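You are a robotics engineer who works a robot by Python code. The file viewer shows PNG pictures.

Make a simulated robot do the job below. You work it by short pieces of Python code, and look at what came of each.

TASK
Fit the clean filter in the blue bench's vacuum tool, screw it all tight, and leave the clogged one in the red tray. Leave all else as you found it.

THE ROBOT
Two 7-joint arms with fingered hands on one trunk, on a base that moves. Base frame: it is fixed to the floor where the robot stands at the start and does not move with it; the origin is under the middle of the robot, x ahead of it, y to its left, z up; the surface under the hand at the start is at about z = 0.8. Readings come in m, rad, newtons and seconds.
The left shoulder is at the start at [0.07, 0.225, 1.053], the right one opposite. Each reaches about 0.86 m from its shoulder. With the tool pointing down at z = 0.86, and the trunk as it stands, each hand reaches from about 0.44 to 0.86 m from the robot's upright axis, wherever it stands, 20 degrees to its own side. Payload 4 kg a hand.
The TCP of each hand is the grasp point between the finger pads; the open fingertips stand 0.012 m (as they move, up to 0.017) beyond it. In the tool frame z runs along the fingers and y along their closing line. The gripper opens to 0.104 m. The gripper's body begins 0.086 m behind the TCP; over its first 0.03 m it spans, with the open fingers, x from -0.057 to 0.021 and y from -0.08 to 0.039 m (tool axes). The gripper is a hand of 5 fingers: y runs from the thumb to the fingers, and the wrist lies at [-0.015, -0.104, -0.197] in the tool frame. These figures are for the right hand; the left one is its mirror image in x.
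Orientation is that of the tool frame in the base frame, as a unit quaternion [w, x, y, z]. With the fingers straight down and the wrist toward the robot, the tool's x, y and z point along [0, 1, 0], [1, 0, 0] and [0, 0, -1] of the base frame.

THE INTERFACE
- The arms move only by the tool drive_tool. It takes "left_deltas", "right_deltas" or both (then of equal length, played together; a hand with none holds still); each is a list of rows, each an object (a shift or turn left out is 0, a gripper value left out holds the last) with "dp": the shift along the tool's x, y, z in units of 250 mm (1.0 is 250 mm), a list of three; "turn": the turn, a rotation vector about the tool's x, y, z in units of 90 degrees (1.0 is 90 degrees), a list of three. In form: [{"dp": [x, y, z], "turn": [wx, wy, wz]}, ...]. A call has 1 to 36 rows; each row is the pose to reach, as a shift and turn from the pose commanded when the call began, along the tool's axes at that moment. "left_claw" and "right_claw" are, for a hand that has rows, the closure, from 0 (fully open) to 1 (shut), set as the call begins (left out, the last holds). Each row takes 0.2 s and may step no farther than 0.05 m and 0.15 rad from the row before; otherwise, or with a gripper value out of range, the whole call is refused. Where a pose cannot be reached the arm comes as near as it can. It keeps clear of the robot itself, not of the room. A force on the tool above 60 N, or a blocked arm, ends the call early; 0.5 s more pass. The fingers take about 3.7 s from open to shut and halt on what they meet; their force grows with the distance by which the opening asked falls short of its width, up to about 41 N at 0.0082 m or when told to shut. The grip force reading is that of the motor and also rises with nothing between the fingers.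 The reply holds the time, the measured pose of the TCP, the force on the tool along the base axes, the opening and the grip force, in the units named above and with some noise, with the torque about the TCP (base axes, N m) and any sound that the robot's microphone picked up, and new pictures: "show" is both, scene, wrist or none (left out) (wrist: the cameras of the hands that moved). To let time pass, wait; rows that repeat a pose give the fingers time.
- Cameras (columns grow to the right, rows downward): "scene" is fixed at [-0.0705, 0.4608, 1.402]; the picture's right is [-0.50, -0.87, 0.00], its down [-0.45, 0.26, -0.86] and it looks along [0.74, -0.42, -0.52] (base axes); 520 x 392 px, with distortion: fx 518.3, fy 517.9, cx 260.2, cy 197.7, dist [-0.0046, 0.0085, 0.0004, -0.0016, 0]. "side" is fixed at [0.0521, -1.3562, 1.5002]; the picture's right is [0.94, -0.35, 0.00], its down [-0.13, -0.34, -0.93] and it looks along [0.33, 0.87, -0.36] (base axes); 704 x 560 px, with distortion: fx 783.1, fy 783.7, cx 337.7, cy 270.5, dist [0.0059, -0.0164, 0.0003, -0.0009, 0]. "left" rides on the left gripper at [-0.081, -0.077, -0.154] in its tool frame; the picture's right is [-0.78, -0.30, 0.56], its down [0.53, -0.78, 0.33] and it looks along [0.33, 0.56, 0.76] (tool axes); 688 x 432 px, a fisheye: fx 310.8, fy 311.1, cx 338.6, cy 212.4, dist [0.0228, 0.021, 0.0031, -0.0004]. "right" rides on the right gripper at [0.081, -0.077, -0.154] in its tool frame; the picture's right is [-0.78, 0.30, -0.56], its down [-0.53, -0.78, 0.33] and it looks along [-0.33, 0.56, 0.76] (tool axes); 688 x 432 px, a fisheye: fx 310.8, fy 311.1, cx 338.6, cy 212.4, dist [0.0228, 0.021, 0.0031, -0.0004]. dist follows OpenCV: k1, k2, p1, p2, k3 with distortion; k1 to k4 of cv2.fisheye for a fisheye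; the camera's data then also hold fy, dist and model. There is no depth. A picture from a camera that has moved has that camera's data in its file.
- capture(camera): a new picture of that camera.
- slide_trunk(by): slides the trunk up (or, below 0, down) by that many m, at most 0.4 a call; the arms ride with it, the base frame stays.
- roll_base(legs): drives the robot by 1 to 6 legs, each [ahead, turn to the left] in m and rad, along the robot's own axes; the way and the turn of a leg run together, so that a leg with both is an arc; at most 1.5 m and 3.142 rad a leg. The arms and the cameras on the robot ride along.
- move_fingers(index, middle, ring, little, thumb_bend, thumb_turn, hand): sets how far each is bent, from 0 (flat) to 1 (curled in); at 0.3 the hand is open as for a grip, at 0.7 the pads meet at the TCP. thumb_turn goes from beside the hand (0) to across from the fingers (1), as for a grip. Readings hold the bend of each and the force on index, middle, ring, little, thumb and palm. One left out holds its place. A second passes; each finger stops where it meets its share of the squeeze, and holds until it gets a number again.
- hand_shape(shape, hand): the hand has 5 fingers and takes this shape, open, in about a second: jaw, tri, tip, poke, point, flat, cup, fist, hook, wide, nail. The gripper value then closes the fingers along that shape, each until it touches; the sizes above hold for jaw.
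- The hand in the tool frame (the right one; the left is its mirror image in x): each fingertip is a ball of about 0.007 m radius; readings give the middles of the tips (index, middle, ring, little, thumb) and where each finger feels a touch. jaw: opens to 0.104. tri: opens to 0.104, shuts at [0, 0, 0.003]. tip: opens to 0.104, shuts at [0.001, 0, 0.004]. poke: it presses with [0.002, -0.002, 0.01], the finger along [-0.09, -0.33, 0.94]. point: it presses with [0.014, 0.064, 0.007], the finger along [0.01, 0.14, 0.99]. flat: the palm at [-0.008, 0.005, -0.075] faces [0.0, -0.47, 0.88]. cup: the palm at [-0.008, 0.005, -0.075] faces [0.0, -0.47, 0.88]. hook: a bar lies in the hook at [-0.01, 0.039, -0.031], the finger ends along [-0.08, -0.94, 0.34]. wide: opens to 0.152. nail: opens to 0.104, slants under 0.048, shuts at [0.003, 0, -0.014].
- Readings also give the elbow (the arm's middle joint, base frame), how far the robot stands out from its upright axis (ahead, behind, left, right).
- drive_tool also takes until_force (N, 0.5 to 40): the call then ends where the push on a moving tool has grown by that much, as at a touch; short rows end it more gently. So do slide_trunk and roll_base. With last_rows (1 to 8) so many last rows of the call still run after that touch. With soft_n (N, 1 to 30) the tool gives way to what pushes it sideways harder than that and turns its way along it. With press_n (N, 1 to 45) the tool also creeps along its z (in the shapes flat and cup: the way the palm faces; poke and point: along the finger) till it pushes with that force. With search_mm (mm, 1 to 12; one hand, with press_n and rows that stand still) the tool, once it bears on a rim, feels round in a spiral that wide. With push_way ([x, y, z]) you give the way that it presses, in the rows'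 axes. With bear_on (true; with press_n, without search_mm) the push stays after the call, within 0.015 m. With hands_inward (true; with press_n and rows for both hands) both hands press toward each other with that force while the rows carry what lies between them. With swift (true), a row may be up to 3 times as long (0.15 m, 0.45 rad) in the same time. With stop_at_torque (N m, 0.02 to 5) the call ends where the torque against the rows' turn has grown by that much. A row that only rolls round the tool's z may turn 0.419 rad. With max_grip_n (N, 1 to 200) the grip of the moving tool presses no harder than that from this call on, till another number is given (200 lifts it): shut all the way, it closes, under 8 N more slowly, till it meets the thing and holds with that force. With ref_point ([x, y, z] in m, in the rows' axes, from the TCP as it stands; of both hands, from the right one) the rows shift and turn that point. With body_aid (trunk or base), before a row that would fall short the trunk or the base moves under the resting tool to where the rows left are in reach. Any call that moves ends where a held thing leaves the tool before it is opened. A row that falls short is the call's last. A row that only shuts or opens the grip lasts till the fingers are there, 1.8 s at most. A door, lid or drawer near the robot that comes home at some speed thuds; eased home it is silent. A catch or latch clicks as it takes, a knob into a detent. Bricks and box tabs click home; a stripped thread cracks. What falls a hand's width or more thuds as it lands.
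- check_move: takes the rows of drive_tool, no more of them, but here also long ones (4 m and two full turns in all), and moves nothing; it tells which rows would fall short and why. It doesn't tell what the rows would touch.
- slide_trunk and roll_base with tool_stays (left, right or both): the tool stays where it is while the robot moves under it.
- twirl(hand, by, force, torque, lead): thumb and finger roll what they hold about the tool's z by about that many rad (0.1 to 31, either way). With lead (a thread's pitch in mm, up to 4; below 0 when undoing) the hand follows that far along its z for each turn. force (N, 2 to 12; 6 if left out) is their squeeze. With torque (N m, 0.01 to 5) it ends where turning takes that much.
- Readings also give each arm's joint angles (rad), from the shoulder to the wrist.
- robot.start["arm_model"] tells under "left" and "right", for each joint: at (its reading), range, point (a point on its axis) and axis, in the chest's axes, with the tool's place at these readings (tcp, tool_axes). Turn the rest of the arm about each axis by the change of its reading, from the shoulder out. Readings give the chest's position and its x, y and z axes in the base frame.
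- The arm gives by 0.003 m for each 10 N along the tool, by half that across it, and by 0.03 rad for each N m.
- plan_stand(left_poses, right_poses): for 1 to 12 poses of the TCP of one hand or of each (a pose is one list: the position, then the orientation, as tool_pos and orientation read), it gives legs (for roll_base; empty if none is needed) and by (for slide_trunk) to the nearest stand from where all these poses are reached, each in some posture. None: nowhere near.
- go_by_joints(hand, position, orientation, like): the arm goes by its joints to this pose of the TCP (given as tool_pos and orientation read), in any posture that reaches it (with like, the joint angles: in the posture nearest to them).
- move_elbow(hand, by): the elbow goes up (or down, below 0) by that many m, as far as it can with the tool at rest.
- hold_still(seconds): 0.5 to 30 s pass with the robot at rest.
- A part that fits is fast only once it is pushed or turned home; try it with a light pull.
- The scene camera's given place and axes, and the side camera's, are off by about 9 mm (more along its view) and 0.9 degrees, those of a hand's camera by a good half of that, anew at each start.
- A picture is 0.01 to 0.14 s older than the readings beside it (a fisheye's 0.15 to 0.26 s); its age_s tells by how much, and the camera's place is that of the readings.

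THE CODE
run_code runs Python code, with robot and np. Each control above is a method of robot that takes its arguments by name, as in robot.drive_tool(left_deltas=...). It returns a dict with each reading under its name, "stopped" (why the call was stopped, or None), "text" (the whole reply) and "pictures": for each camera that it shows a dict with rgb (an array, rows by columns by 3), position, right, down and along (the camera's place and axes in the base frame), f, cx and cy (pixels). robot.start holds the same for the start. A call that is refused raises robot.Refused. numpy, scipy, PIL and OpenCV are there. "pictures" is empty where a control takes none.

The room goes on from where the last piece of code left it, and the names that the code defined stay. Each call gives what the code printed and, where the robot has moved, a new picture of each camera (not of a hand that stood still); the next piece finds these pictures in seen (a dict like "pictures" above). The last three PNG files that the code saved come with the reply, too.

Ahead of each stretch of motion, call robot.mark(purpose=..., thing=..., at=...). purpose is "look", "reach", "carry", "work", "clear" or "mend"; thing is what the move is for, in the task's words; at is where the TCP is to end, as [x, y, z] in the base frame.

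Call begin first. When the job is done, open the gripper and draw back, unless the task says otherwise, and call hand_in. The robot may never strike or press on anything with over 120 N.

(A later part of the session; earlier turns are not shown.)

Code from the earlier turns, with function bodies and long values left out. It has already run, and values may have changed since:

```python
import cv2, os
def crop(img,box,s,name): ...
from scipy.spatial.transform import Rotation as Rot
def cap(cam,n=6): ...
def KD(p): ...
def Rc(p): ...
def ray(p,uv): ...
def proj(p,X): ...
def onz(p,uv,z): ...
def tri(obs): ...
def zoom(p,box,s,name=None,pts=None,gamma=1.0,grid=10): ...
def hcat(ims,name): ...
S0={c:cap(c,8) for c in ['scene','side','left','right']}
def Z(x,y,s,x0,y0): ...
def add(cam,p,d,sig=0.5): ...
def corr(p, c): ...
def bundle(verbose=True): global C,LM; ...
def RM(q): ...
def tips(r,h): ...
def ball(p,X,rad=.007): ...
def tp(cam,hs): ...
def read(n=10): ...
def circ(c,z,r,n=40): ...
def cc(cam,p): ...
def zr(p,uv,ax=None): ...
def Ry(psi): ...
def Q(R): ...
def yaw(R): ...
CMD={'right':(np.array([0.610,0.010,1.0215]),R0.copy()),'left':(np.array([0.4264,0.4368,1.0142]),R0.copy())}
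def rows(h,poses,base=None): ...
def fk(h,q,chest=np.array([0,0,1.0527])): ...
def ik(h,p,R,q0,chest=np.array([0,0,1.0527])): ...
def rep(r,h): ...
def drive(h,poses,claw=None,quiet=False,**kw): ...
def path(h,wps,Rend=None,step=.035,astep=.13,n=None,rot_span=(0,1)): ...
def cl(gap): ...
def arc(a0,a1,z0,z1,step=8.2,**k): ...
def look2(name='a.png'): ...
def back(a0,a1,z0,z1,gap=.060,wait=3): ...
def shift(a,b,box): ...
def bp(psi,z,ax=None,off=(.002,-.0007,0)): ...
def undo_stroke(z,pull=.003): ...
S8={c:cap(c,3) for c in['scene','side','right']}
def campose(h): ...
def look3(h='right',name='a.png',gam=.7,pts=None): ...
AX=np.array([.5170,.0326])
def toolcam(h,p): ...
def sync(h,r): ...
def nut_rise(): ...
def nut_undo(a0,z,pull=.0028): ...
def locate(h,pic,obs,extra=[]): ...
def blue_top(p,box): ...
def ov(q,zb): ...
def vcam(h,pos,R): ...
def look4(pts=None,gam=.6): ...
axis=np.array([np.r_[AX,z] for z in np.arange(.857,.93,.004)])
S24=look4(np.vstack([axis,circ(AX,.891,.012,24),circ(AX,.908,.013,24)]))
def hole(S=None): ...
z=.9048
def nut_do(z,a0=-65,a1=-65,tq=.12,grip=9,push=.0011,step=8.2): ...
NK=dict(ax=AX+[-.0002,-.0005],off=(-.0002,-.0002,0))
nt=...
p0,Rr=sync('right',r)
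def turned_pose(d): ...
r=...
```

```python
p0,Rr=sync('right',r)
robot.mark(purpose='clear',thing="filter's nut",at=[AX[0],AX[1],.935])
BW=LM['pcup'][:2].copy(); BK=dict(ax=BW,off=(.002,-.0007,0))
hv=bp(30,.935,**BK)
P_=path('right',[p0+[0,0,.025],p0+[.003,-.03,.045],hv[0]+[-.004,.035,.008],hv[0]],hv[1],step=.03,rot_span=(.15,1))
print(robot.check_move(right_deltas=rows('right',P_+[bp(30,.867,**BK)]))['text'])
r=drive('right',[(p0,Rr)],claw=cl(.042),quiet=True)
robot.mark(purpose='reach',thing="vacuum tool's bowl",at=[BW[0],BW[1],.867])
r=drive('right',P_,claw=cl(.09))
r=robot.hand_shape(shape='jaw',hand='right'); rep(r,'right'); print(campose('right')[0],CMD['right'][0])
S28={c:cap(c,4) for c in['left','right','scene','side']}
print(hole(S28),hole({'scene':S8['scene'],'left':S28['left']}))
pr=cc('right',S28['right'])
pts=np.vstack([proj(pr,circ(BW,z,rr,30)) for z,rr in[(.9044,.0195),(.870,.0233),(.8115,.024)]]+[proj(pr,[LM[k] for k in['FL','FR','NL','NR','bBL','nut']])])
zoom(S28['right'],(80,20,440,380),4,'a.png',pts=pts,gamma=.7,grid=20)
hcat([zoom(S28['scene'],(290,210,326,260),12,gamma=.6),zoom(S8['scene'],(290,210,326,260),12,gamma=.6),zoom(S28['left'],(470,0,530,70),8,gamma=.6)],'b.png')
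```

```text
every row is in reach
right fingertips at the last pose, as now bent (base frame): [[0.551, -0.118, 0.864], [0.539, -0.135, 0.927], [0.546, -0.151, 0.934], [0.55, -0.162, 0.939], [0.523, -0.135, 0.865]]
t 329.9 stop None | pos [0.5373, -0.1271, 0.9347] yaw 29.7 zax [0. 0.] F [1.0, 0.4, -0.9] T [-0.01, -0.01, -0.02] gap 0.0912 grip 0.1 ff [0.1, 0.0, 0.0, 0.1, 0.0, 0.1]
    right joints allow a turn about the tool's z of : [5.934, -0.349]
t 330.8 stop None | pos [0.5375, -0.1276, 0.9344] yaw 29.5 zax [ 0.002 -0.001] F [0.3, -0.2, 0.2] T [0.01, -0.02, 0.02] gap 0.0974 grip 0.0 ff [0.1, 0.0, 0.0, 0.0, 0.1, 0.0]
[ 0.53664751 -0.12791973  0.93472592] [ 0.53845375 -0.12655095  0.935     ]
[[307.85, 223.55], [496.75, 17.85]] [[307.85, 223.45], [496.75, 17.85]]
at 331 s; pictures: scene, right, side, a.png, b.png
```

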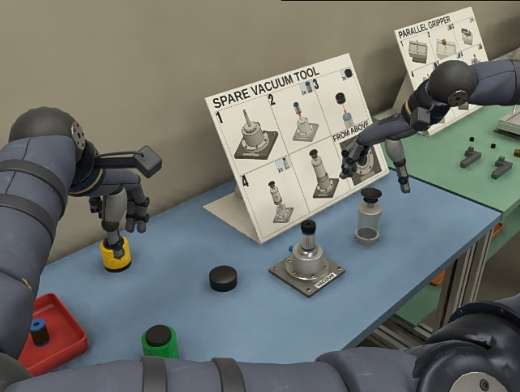

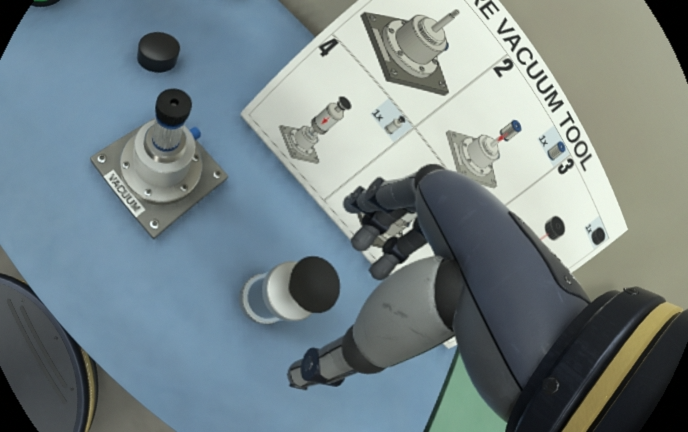

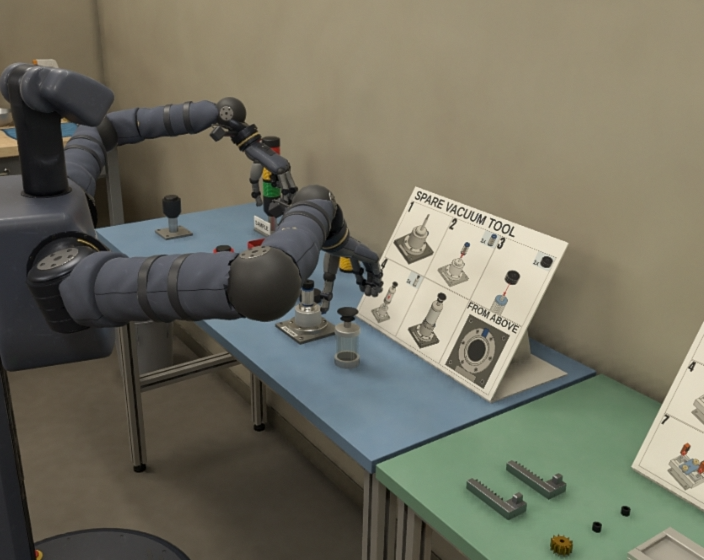

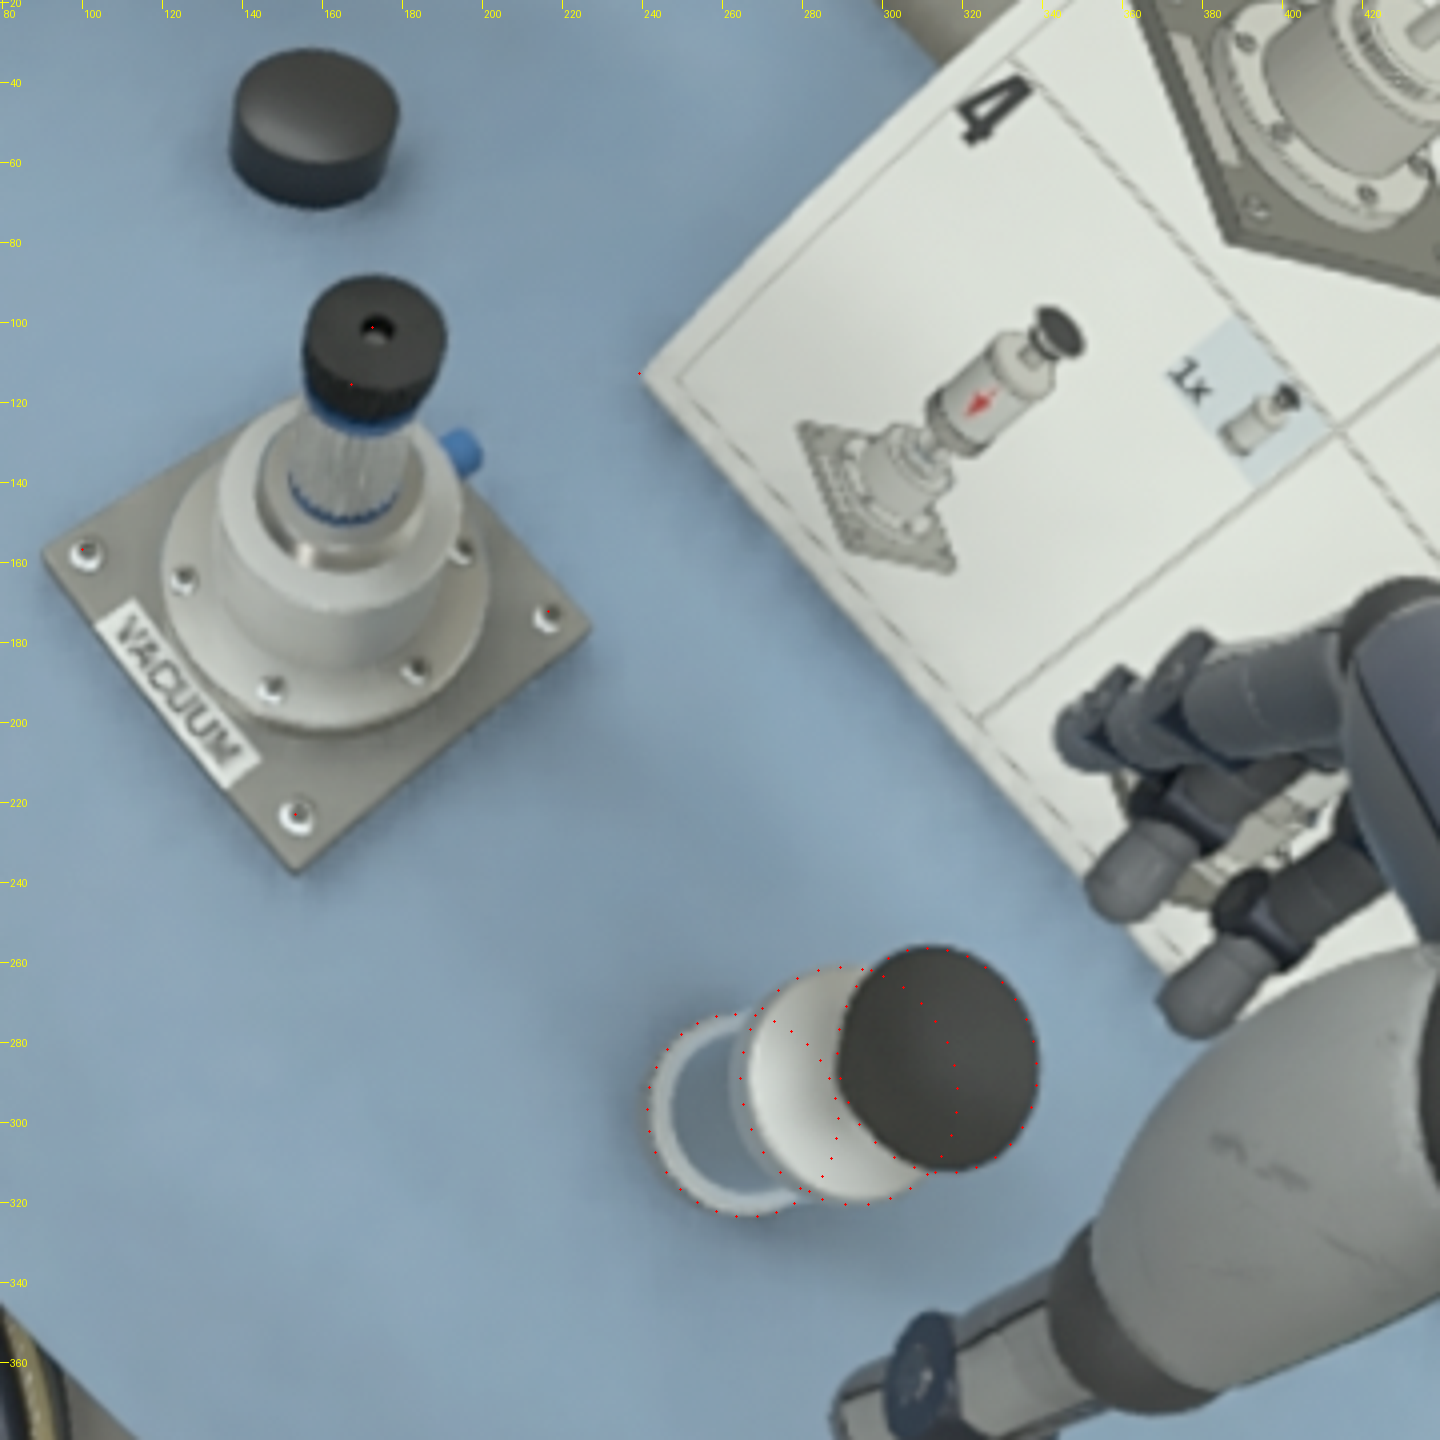

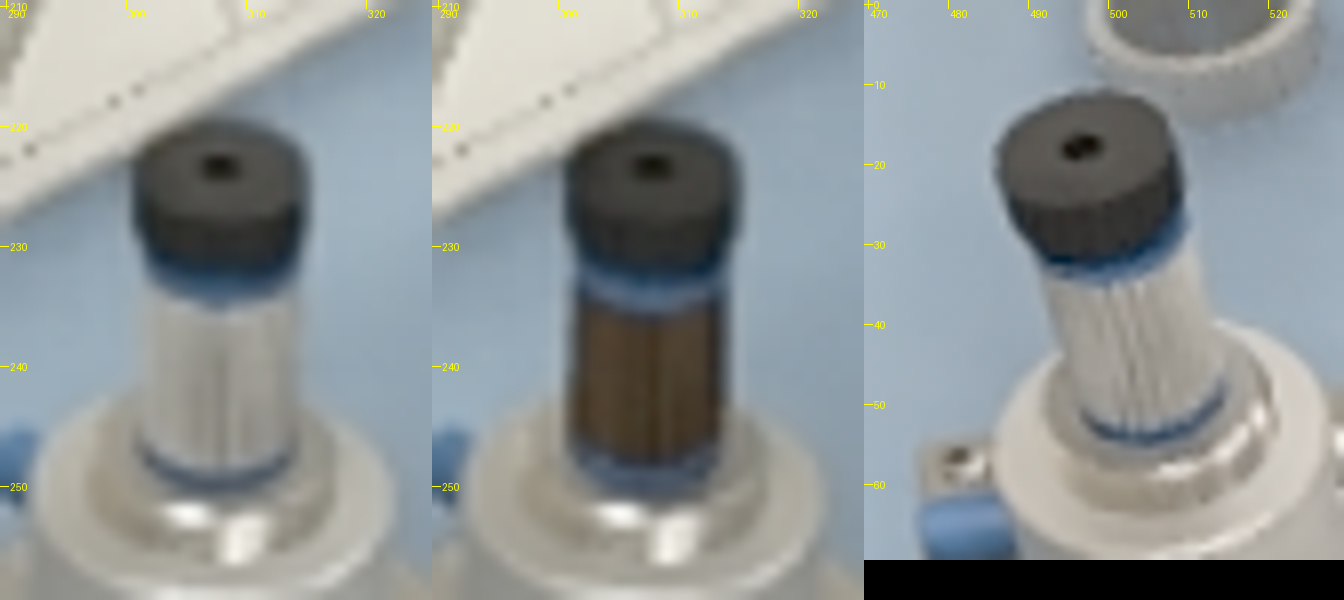

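```python
sync('right',r)
gB=(np.array([.5382,-.1263,.8675]),Ry(30))
r=drive('right',path('right',[gB[0]],gB[1],step=.015),claw=cl(.060),quiet=True)
r=drive('right',[gB],claw=cl(.0355),max_grip_n=30); print(r['right_fingertips'])
S29={c:cap(c,3) for c in['right']}
robot.mark(purpose='carry',thing="vacuum tool's bowl",at=[AX[0],AX[1],.922])
e=bp(55,.985)
P_=path('right',[gB[0]+[0,0,.04],gB[0]+[-.003,.02,.10],e[0]+[.006,-.05,.014],e[0]],e[1],step=.025,rot_span=(.15,.95))
print(np.array([p for p,_ in P_]).round(3)); ck=robot.check_move(right_deltas=rows('right',P_)); print(ck['text'])
if r['right_finger forces'][4]>7 and 'every row' in ck['text']:
    r=drive('right',P_+[P_[-1]]); print(campose('right')[0])
def bowlpts(zt,ax=AX): return np.vstack([circ(ax,zt+.0372,.0195,24),circ(ax,zt+.003,.0233,24),circ(ax,zt-.0557,.024,24)])
def look5(zt):
    S={c:cap(c,4) for c in['left','right','scene','side']}; pts=bowlpts(zt)
    f=lambda c: proj(cc(c,S[c]),pts)
    hcat([zoom(S['scene'],(280,150,340,265),9,gamma=.7,pts=f('scene')),zoom(S['side'],(275,220,340,325),9,gamma=.7,pts=f('side'))],'a.png')
    hcat([zoom(S['left'],(450,0,540,90),8,gamma=.7,pts=f('left')),zoom(S['right'],(240,200,430,350),5,gamma=.7,pts=f('right'))],'b.png'); return S
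S30=look5(.985)
```

```text
t 334.0 stop None | pos [0.5376, -0.1269, 0.8692] yaw 30.0 zax [ 0.003 -0.002] F [0.1, 0.3, 0.1] T [0.01, -0.01, -0.04] gap 0.0373 grip 24.2 ff [15.5, 10.3, 0.0, 0.1, 25.1, 0.0]
    left_mean force : [-0.13, -0.16, 0.15]
    right_mean force : [-0.07, 0.28, 0.01]
    right_touch : [[0.0055, 0.0257, 0.0038], [-0.0104, 0.0249, 0.0047], None, None, [-0.0005, -0.0197, 0.0024]]
    right joints allow a turn about the tool's z of : [5.934, -0.349]
[[0.0063, 0.029, 0.0041], [-0.0118, 0.0291, 0.0041], [-0.0273, 0.0237, 0.0004], [-0.043, 0.0257, -0.0121], [0.0009, -0.024, 0.0019]]
[[ 0.538 -0.126  0.879]
 [ 0.538 -0.126  0.893]
 [ 0.538 -0.126  0.909]
 [ 0.538 -0.123  0.93 ]
 [ 0.537 -0.116  0.952]
 [ 0.535 -0.106  0.968]
 [ 0.533 -0.091  0.979]
 [ 0.529 -0.07   0.988]
 [ 0.525 -0.047  0.995]
 [ 0.522 -0.025  0.999]
 [ 0.519 -0.006  0.998]
 [ 0.517  0.01   0.995]
 [ 0.515  0.024  0.99 ]
 [ 0.514  0.034  0.985]]
every row is in reach
right fingertips at the last pose, as now bent (base frame): [[0.526, 0.062, 0.983], [0.541, 0.052, 0.983], [0.55, 0.039, 0.987], [0.564, 0.032, 0.999], [0.5, 0.016, 0.985]]
t 337.4 stop None | pos [0.5139, 0.0352, 0.9872] yaw 55.0 zax [0. 0.] F [-0.4, -0.2, -2.0] T [-0.02, 0.0, -0.02] gap 0.0382 grip 13.9 ff [7.1, 5.8, 0.1, 0.0, 12.7, 0.1]
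    right_touch : [[0.005, 0.0239, 0.0041], [-0.0103, 0.0238, 0.0055], None, None, [-0.0005, -0.0211, 0.0027]]
    right joints allow a turn about the tool's z of : [2.618, -0.175]
[0.51368682 0.03608825 0.98685995]
at 337 s; pictures: scene, right, side, a.png, b.png
```

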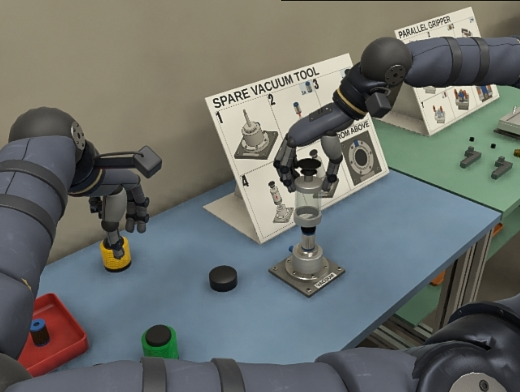

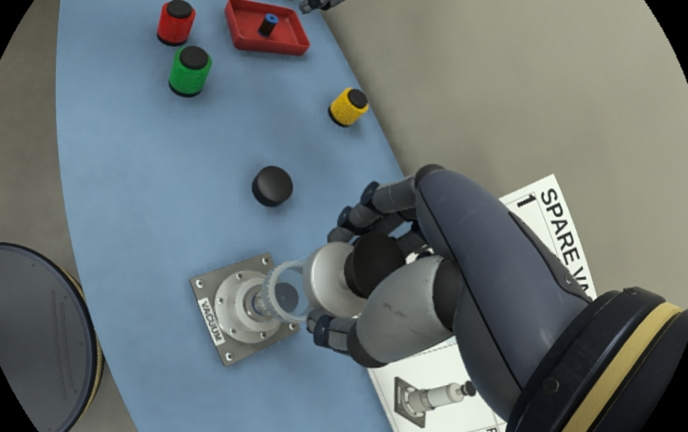

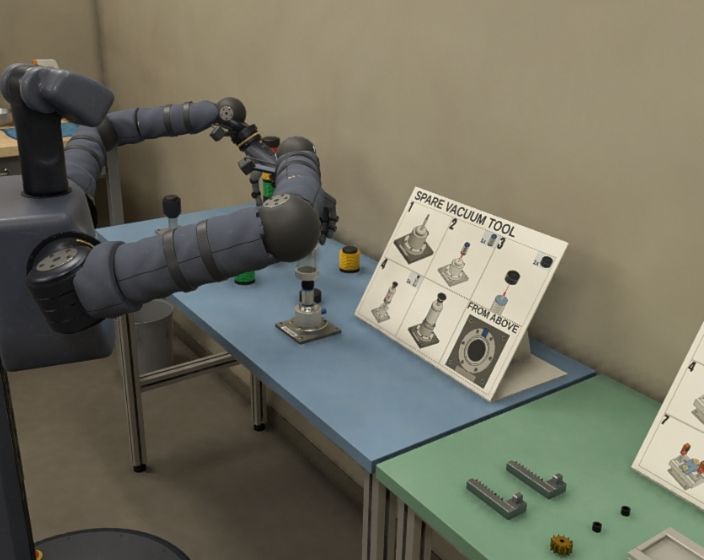

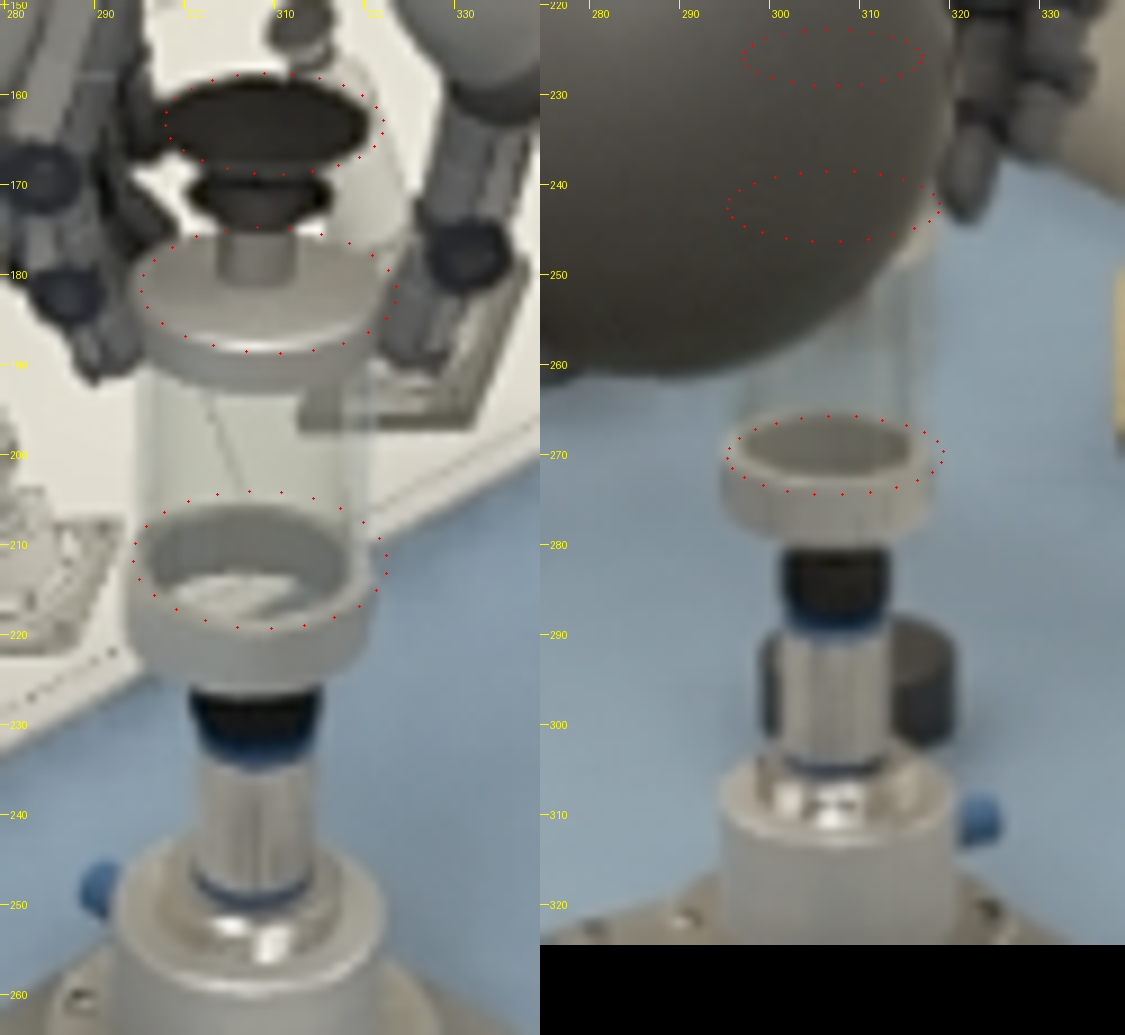

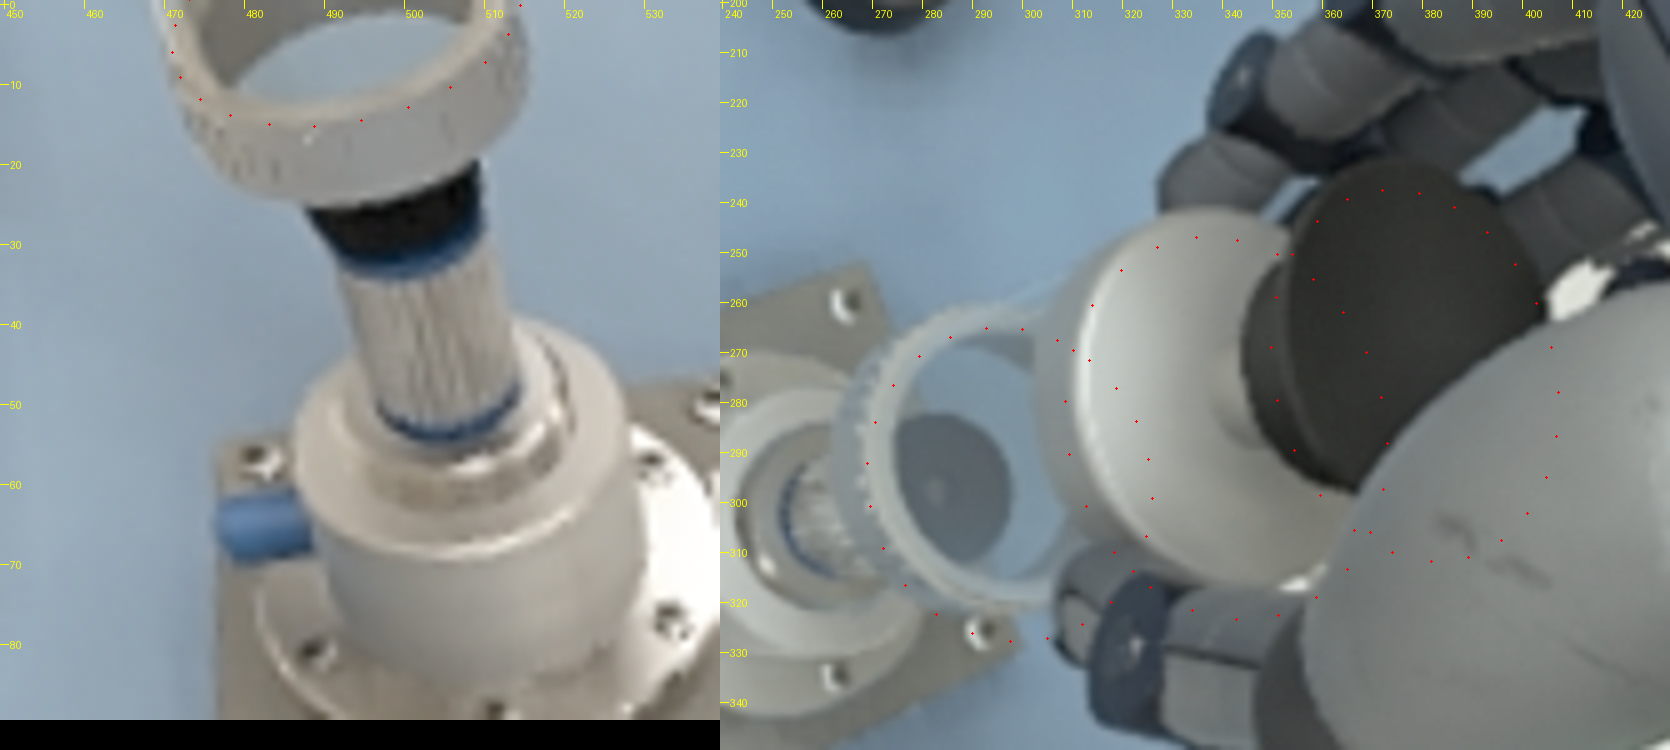

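```python
ps,pd=cc('scene',S30['scene']),cc('side',S30['side'])
rg=tri([(ps,(306.9,212.05)),(pd,(306.3,269.5))]); print(rg, tri([(ps,Z(383,470,8,260,185)),(pd,Z(1101-760,503,9,270,245))]))
d=AX-rg[0][:2]; print(d)
p0,Rr=CMD['right']; t=np.r_[p0[:2]+d*.9,.932]
P_=path('right',[np.r_[t[:2],.974],t],step=.012)
r=drive('right',P_+[P_[-1]]); print(campose('right')[0])
S31=look5(.933)
```

```text
(array([0.5161, 0.0361, 0.9296]), [0.0004, 0.0004]) (array([0.5166, 0.0329, 0.8629]), [0.0001, 0.0001])
[ 0.0009 -0.0035]
t 338.9 stop None | pos [0.5168, 0.0322, 0.9344] yaw 55.0 zax [0. 0.] F [0.5, -0.6, -0.2] T [0.0, 0.04, 0.0] gap 0.0382 grip 13.8 ff [7.2, 5.8, 0.0, 0.0, 12.7, 0.1]
    right_touch : [[0.0053, 0.0239, 0.0041], [-0.0097, 0.0239, 0.0045], None, None, [-0.0004, -0.0209, 0.0032]]
    right joints allow a turn about the tool's z of : [2.967, -0.175]
[0.51514125 0.03193088 0.93492249]
at 339 s; pictures: scene, right, side, a.png, b.png
```

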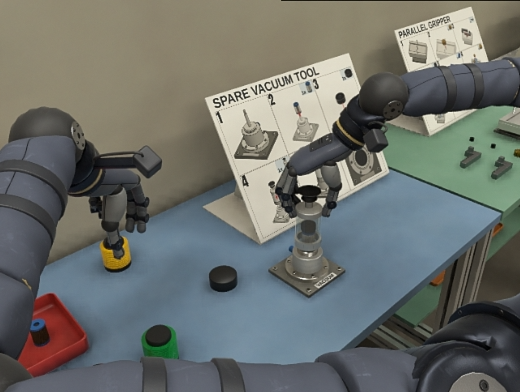

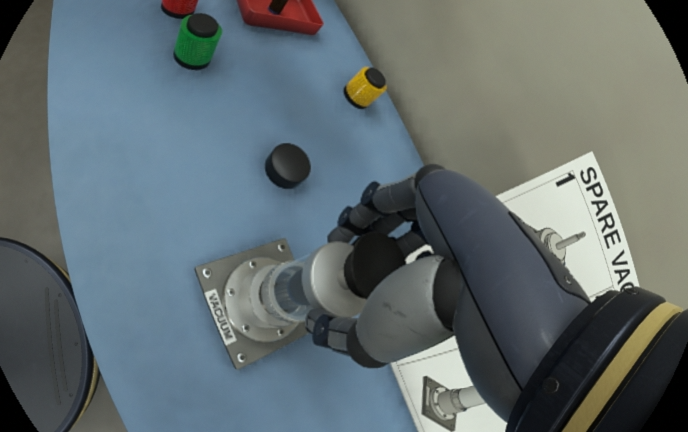

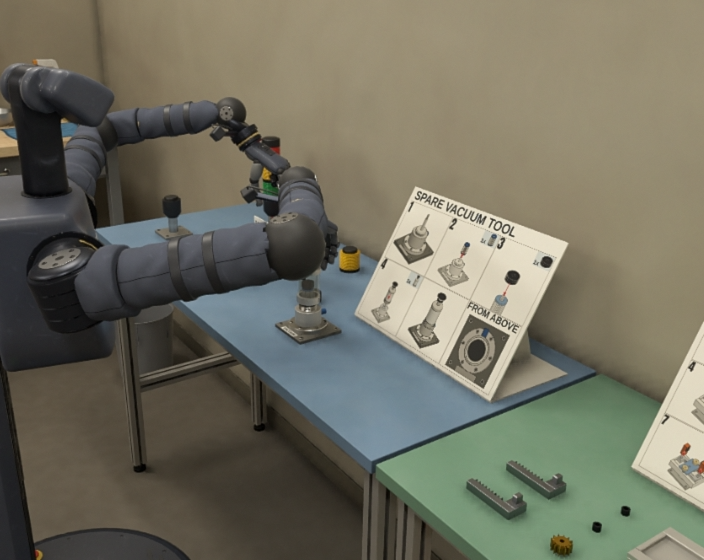

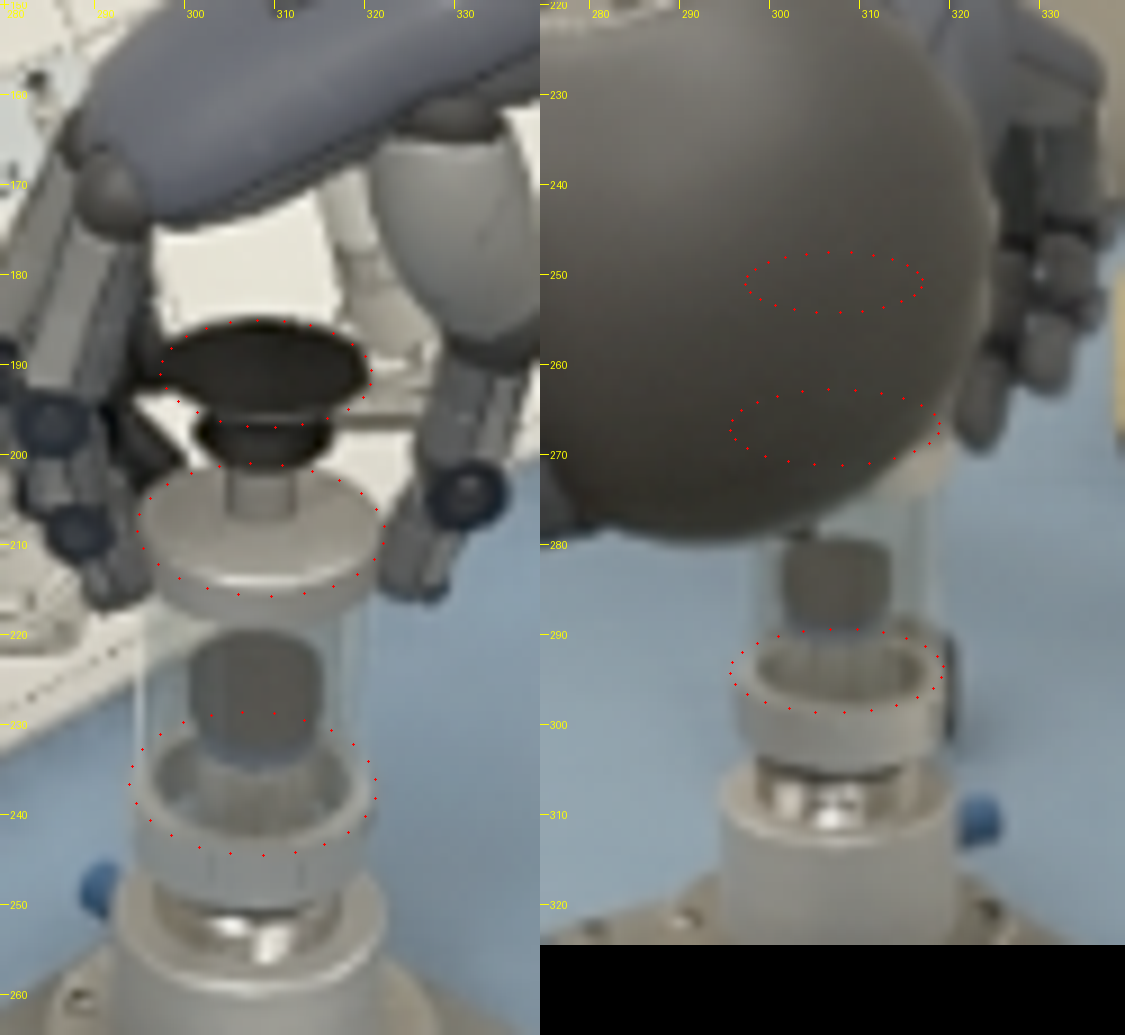

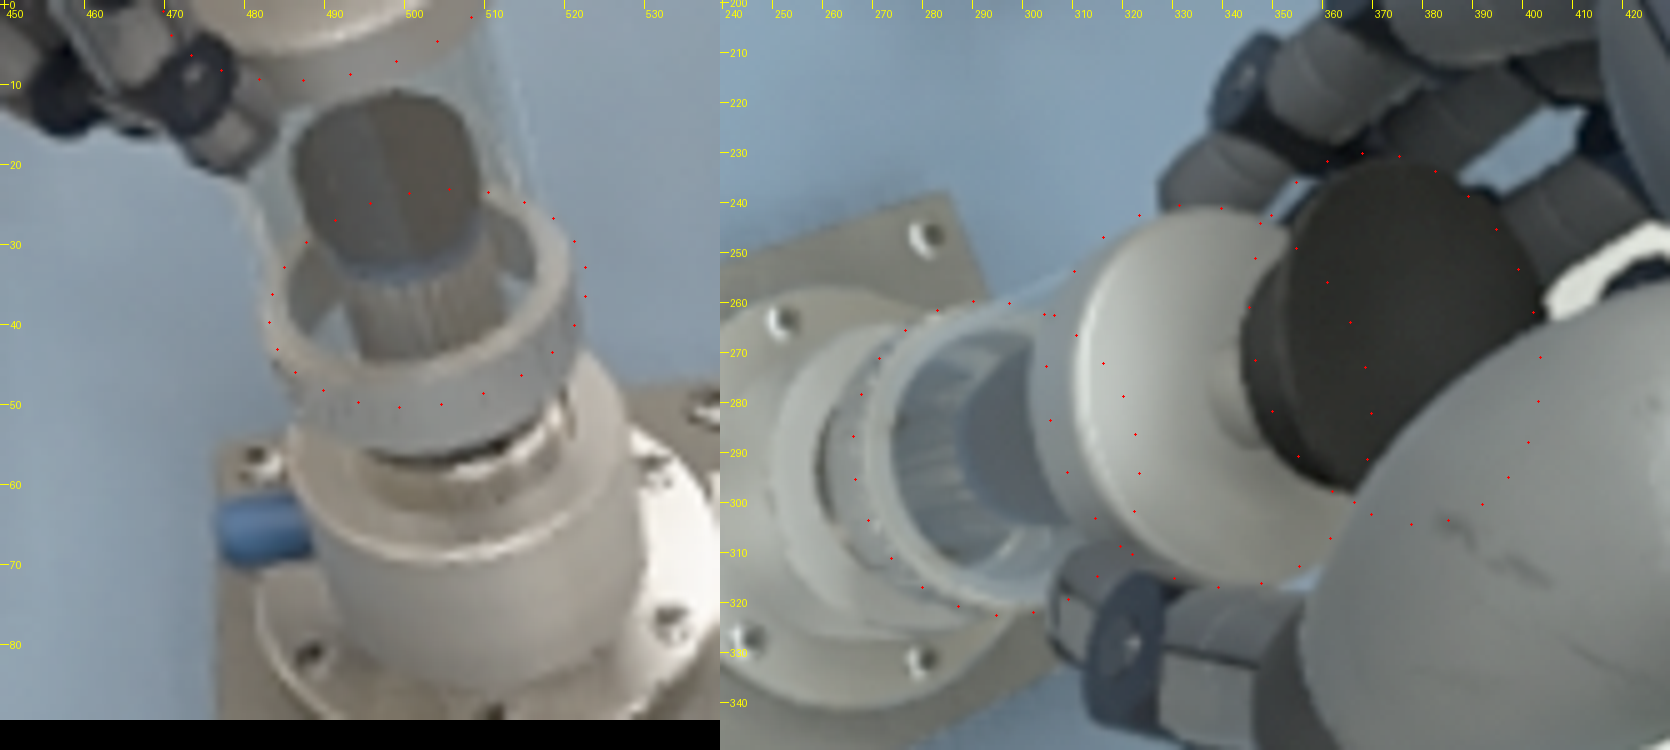

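```python
ps,pd=cc('scene',S31['scene']),cc('side',S31['side'])
rg=tri([(ps,(307.5,235.9)),(pd,(307.9,293.6))]); d=np.array([.5168,.0328])-rg[0][:2]; print(rg,d)
p0,Rr=CMD['right']; t=p0[:2]+d
r=drive('right',[(np.r_[t,z],Rr) for z in np.arange(.9305,.916,-.0015)],until_force=3.5); print(campose('right')[0])
S32=look5(.9228)
def brise(S=None):
    sh=shift(S0['scene'],cap('scene',3) if S is None else S['scene'],(301,200,316,226)); return round(-sh[1]/.49,1),sh
print(brise(S32))
```

```text
(array([0.5177, 0.0324, 0.878 ]), [0.0001, 0.0001]) [-0.0009  0.0004]
t 341.4 stop stopped in row 10 (right hand): the force on the tool changed by as much as was asked; the commanded pose now lies on the row's line, as far along as the tool got | pos [0.5143, 0.0326, 0.9236] yaw 55.0 zax [ 0.002 -0.001] F [-0.3, 0.4, 0.8] T [0.02, 0.0, 0.04] gap 0.0382 grip 14.9 ff [7.4, 6.9, 0.1, 0.0, 14.3, 0.1]
    right_touch : [[0.0047, 0.0246, 0.0037], [-0.0098, 0.0238, 0.0036], None, None, [-0.0003, -0.0222, 0.0034]]
    right joints allow a turn about the tool's z of : [3.142, -0.175]
    stopped in row 10 (right hand) : the force on the tool changed by as much as was asked; the commanded pose now lies on the row's line, as far along as the tool got
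[0.51309997 0.03168061 0.92408552]
(4.1, (0.2, -2.0, 0.97))
at 341 s; pictures: scene, right, side, a.png, b.png
```

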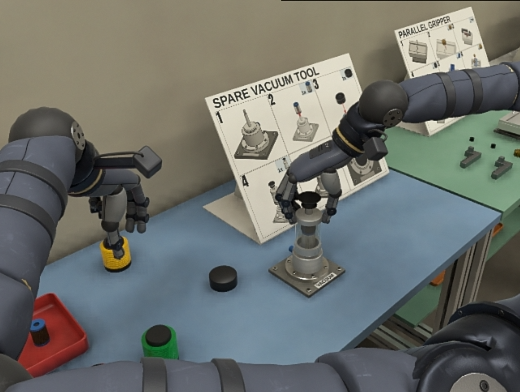

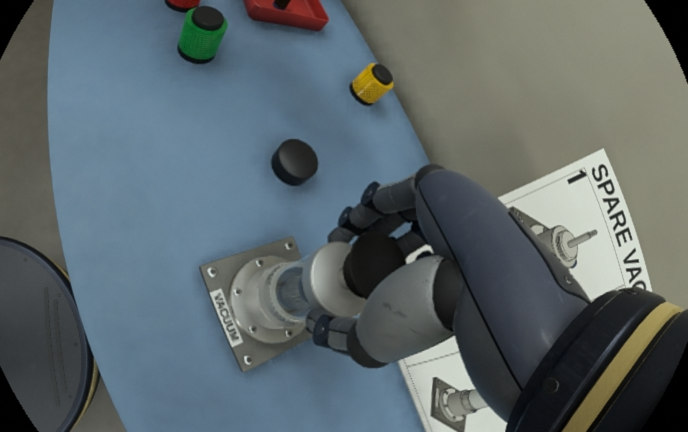

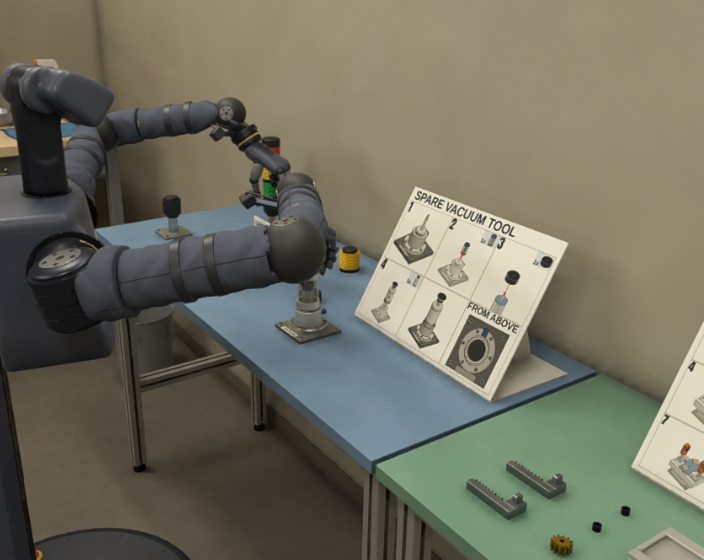

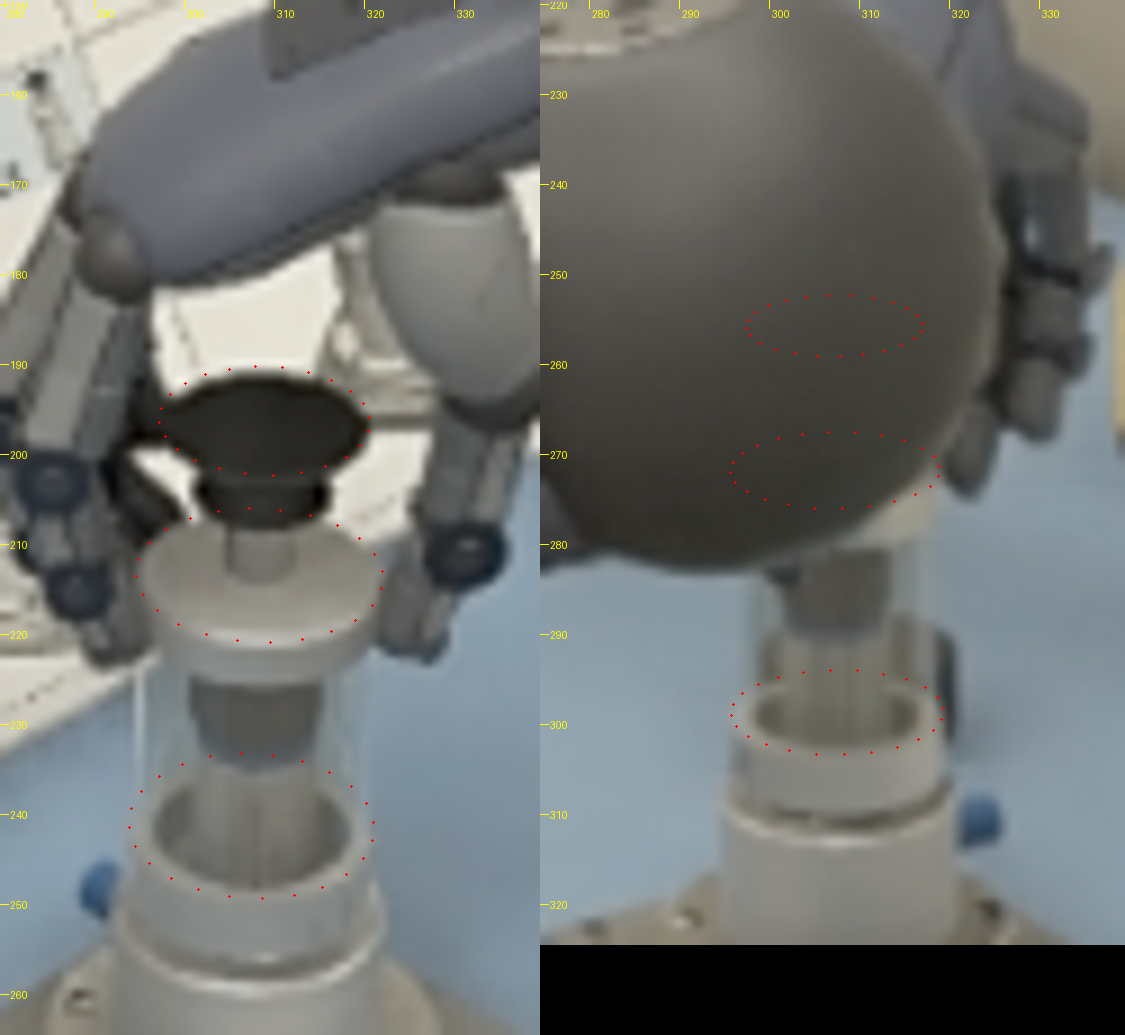

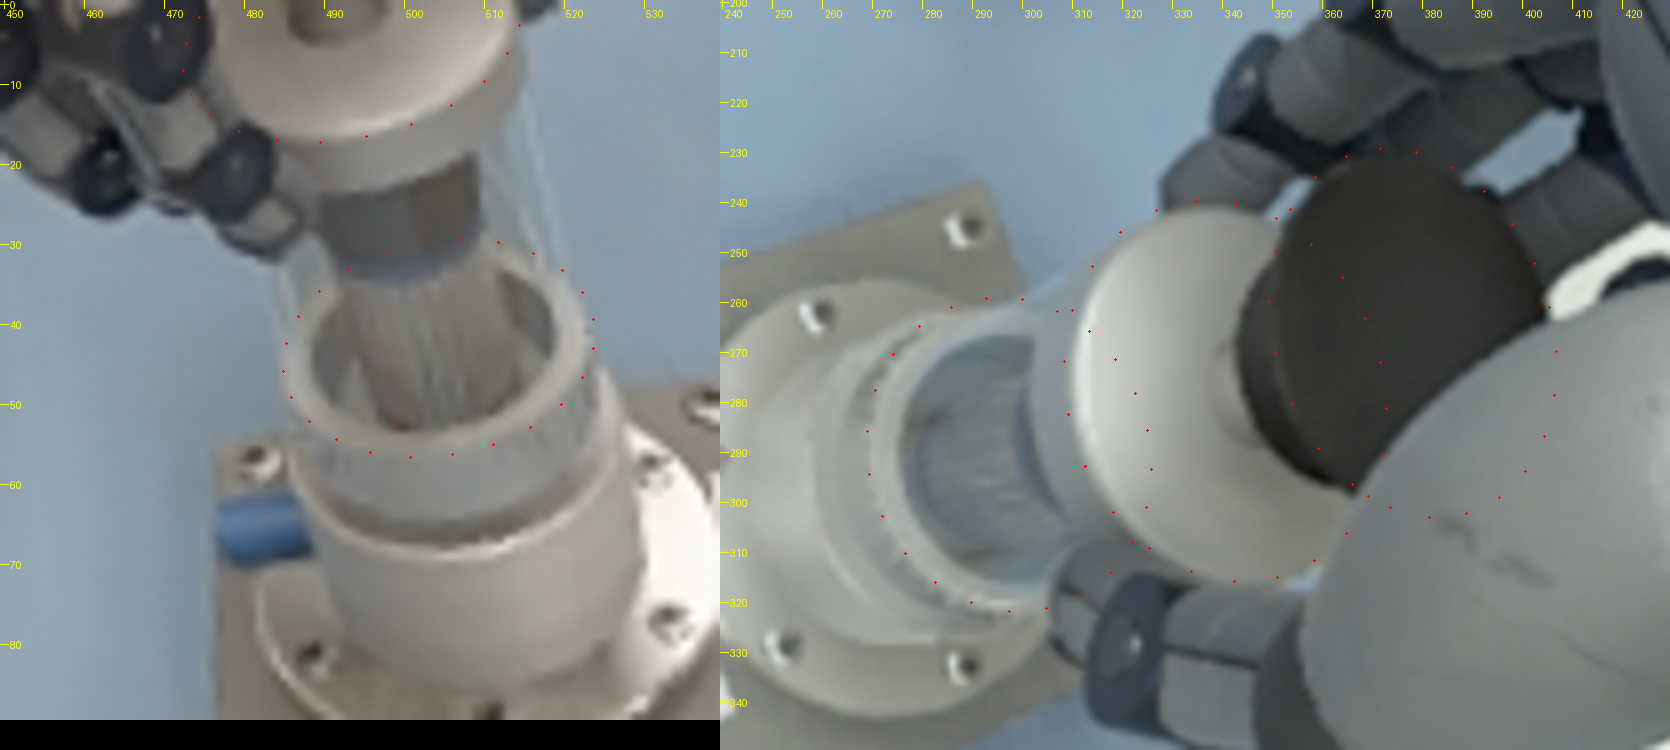

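```python
robot.mark(purpose='work',thing="vacuum tool's bowl",at=[AX[0],AX[1],.918])
p0,_=sync('right',r); BK=dict(ax=np.array([.5164,.0325]),off=(.002,-.0013,0)); z=p0[2]
r=drive('right',[bp(54,z-.0008,**BK)]+arc(54,-65,z-.0008,z-.0018,**BK),stop_at_torque=.2); bt=120
def bowl_do(z,a0=-65,a1=-65,tq=.2,step=8.2,gap=.034):
    drive('right',[bp(a0,z,**BK)]*3+arc(a0,55,z,z,step=16.5,**BK),claw=cl(.060),quiet=True)
    drive('right',[bp(55,z,**BK)],claw=cl(gap),quiet=True); b=brise(); print('before',bt,b)
    return drive('right',arc(55,a1,z,z-.001,step=step,**BK),stop_at_torque=tq),b[0]
for i in range(6):
    if r['stopped'] or r['right_torque'][2]>.13: break
    r,b=bowl_do(.9226-.002*bt/360); 
    bad=abs(b-(4.1-2*bt/360))>.9; bt+=120
    if bad: break
print(bt); S33=look5(.918)
```

```text
t 344.9 stop None | pos [0.5197, 0.0354, 0.9227] yaw -64.7 zax [0.003 0.005] F [2.7, 1.6, 0.9] T [-0.03, -0.03, 0.02] gap 0.0385 grip 14.6 ff [7.6, 7.2, 0.0, 0.0, 14.2, 0.0]
    right_touch : [[0.0051, 0.0231, 0.0041], [-0.0099, 0.0241, 0.0044], None, None, [-0.0003, -0.0208, 0.0031]]
    right joints allow a turn about the tool's z of : [0.873, -2.269]
before 120 (3.5, (0.1, -1.7, 0.97))
t 354.5 stop None | pos [0.5177, 0.0337, 0.9196] yaw -64.9 zax [-0.006  0.001] F [-1.4, 0.4, 0.1] T [0.07, 0.11, -0.01] gap 0.0371 grip 12.1 ff [10.6, 6.1, 0.1, 0.0, 17.1, 0.0]
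    right_touch : [[0.0057, 0.0231, 0.0028], [-0.0086, 0.0232, 0.0026], None, None, [-0.0006, -0.0228, 0.0031]]
    right joints allow a turn about the tool's z of : [0.873, -2.269]
before 240 (2.9, (0.1, -1.4, 0.97))
t 363.5 stop None | pos [0.5179, 0.0342, 0.919] yaw -64.7 zax [-0.001  0.004] F [0.2, -1.7, 0.6] T [0.09, 0.04, 0.07] gap 0.0367 grip 13.4 ff [9.5, 5.9, 0.0, 0.0, 12.8, 0.0]
    right_touch : [[0.0045, 0.0231, 0.0026], [-0.0114, 0.0224, 0.0036], None, None, [-0.0007, -0.022, 0.0025]]
    right joints allow a turn about the tool's z of : [0.873, -2.269]
before 360 (2.0, (0.1, -1.0, 0.98))
t 372.3 stop None | pos [0.5189, 0.0351, 0.9176] yaw -65.0 zax [0.002 0.002] F [1.6, 4.9, 0.2] T [0.11, 0.05, 0.04] gap 0.0369 grip 18.6 ff [10.2, 6.8, 0.0, 0.0, 18.3, 0.0]
    right_touch : [[0.0044, 0.0239, 0.0022], [-0.01, 0.0244, 0.0018], None, None, [-0.0012, -0.0208, 0.0025]]
    right joints allow a turn about the tool's z of : [0.873, -2.269]
before 480 (1.4, (0.1, -0.7, 0.98))
t 381.5 stop None | pos [0.5178, 0.0347, 0.9155] yaw -64.7 zax [-0.005  0.005] F [-2.4, 0.7, 0.0] T [0.07, 0.03, 0.03] gap 0.0374 grip 18.0 ff [10.5, 6.5, 0.0, 0.1, 16.7, 0.1]
    right_touch : [[0.0048, 0.0238, 0.002], [-0.0099, 0.0232, 0.0029], None, None, [-0.0001, -0.021, 0.0022]]
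    right joints allow a turn about the tool's z of : [0.873, -2.269]
before 600 (0.8, (0.0, -0.4, 0.97))
t 391.3 stop stopped in row 15 (right hand): the torque grew by the amount asked; the commanded pose is now the measured one | pos [0.5174, 0.0352, 0.9177] yaw -64.3 zax [-0.004  0.007] F [1.0, 0.7, 0.7] T [0.06, 0.04, 0.26] gap 0.0373 grip 16.5 ff [8.8, 6.4, 0.1, 0.0, 15.5, 0.0]
    right_touch : [[0.0045, 0.0239, 0.0032], [-0.01, 0.0232, 0.0033], None, None, [-0.0014, -0.0219, 0.0028]]
    right joints allow a turn about the tool's z of : [0.873, -2.269]
    stopped in row 15 (right hand) : the torque grew by the amount asked; the commanded pose is now the measured one
720
at 391 s; pictures: scene, right, side, a.png, b.png
```

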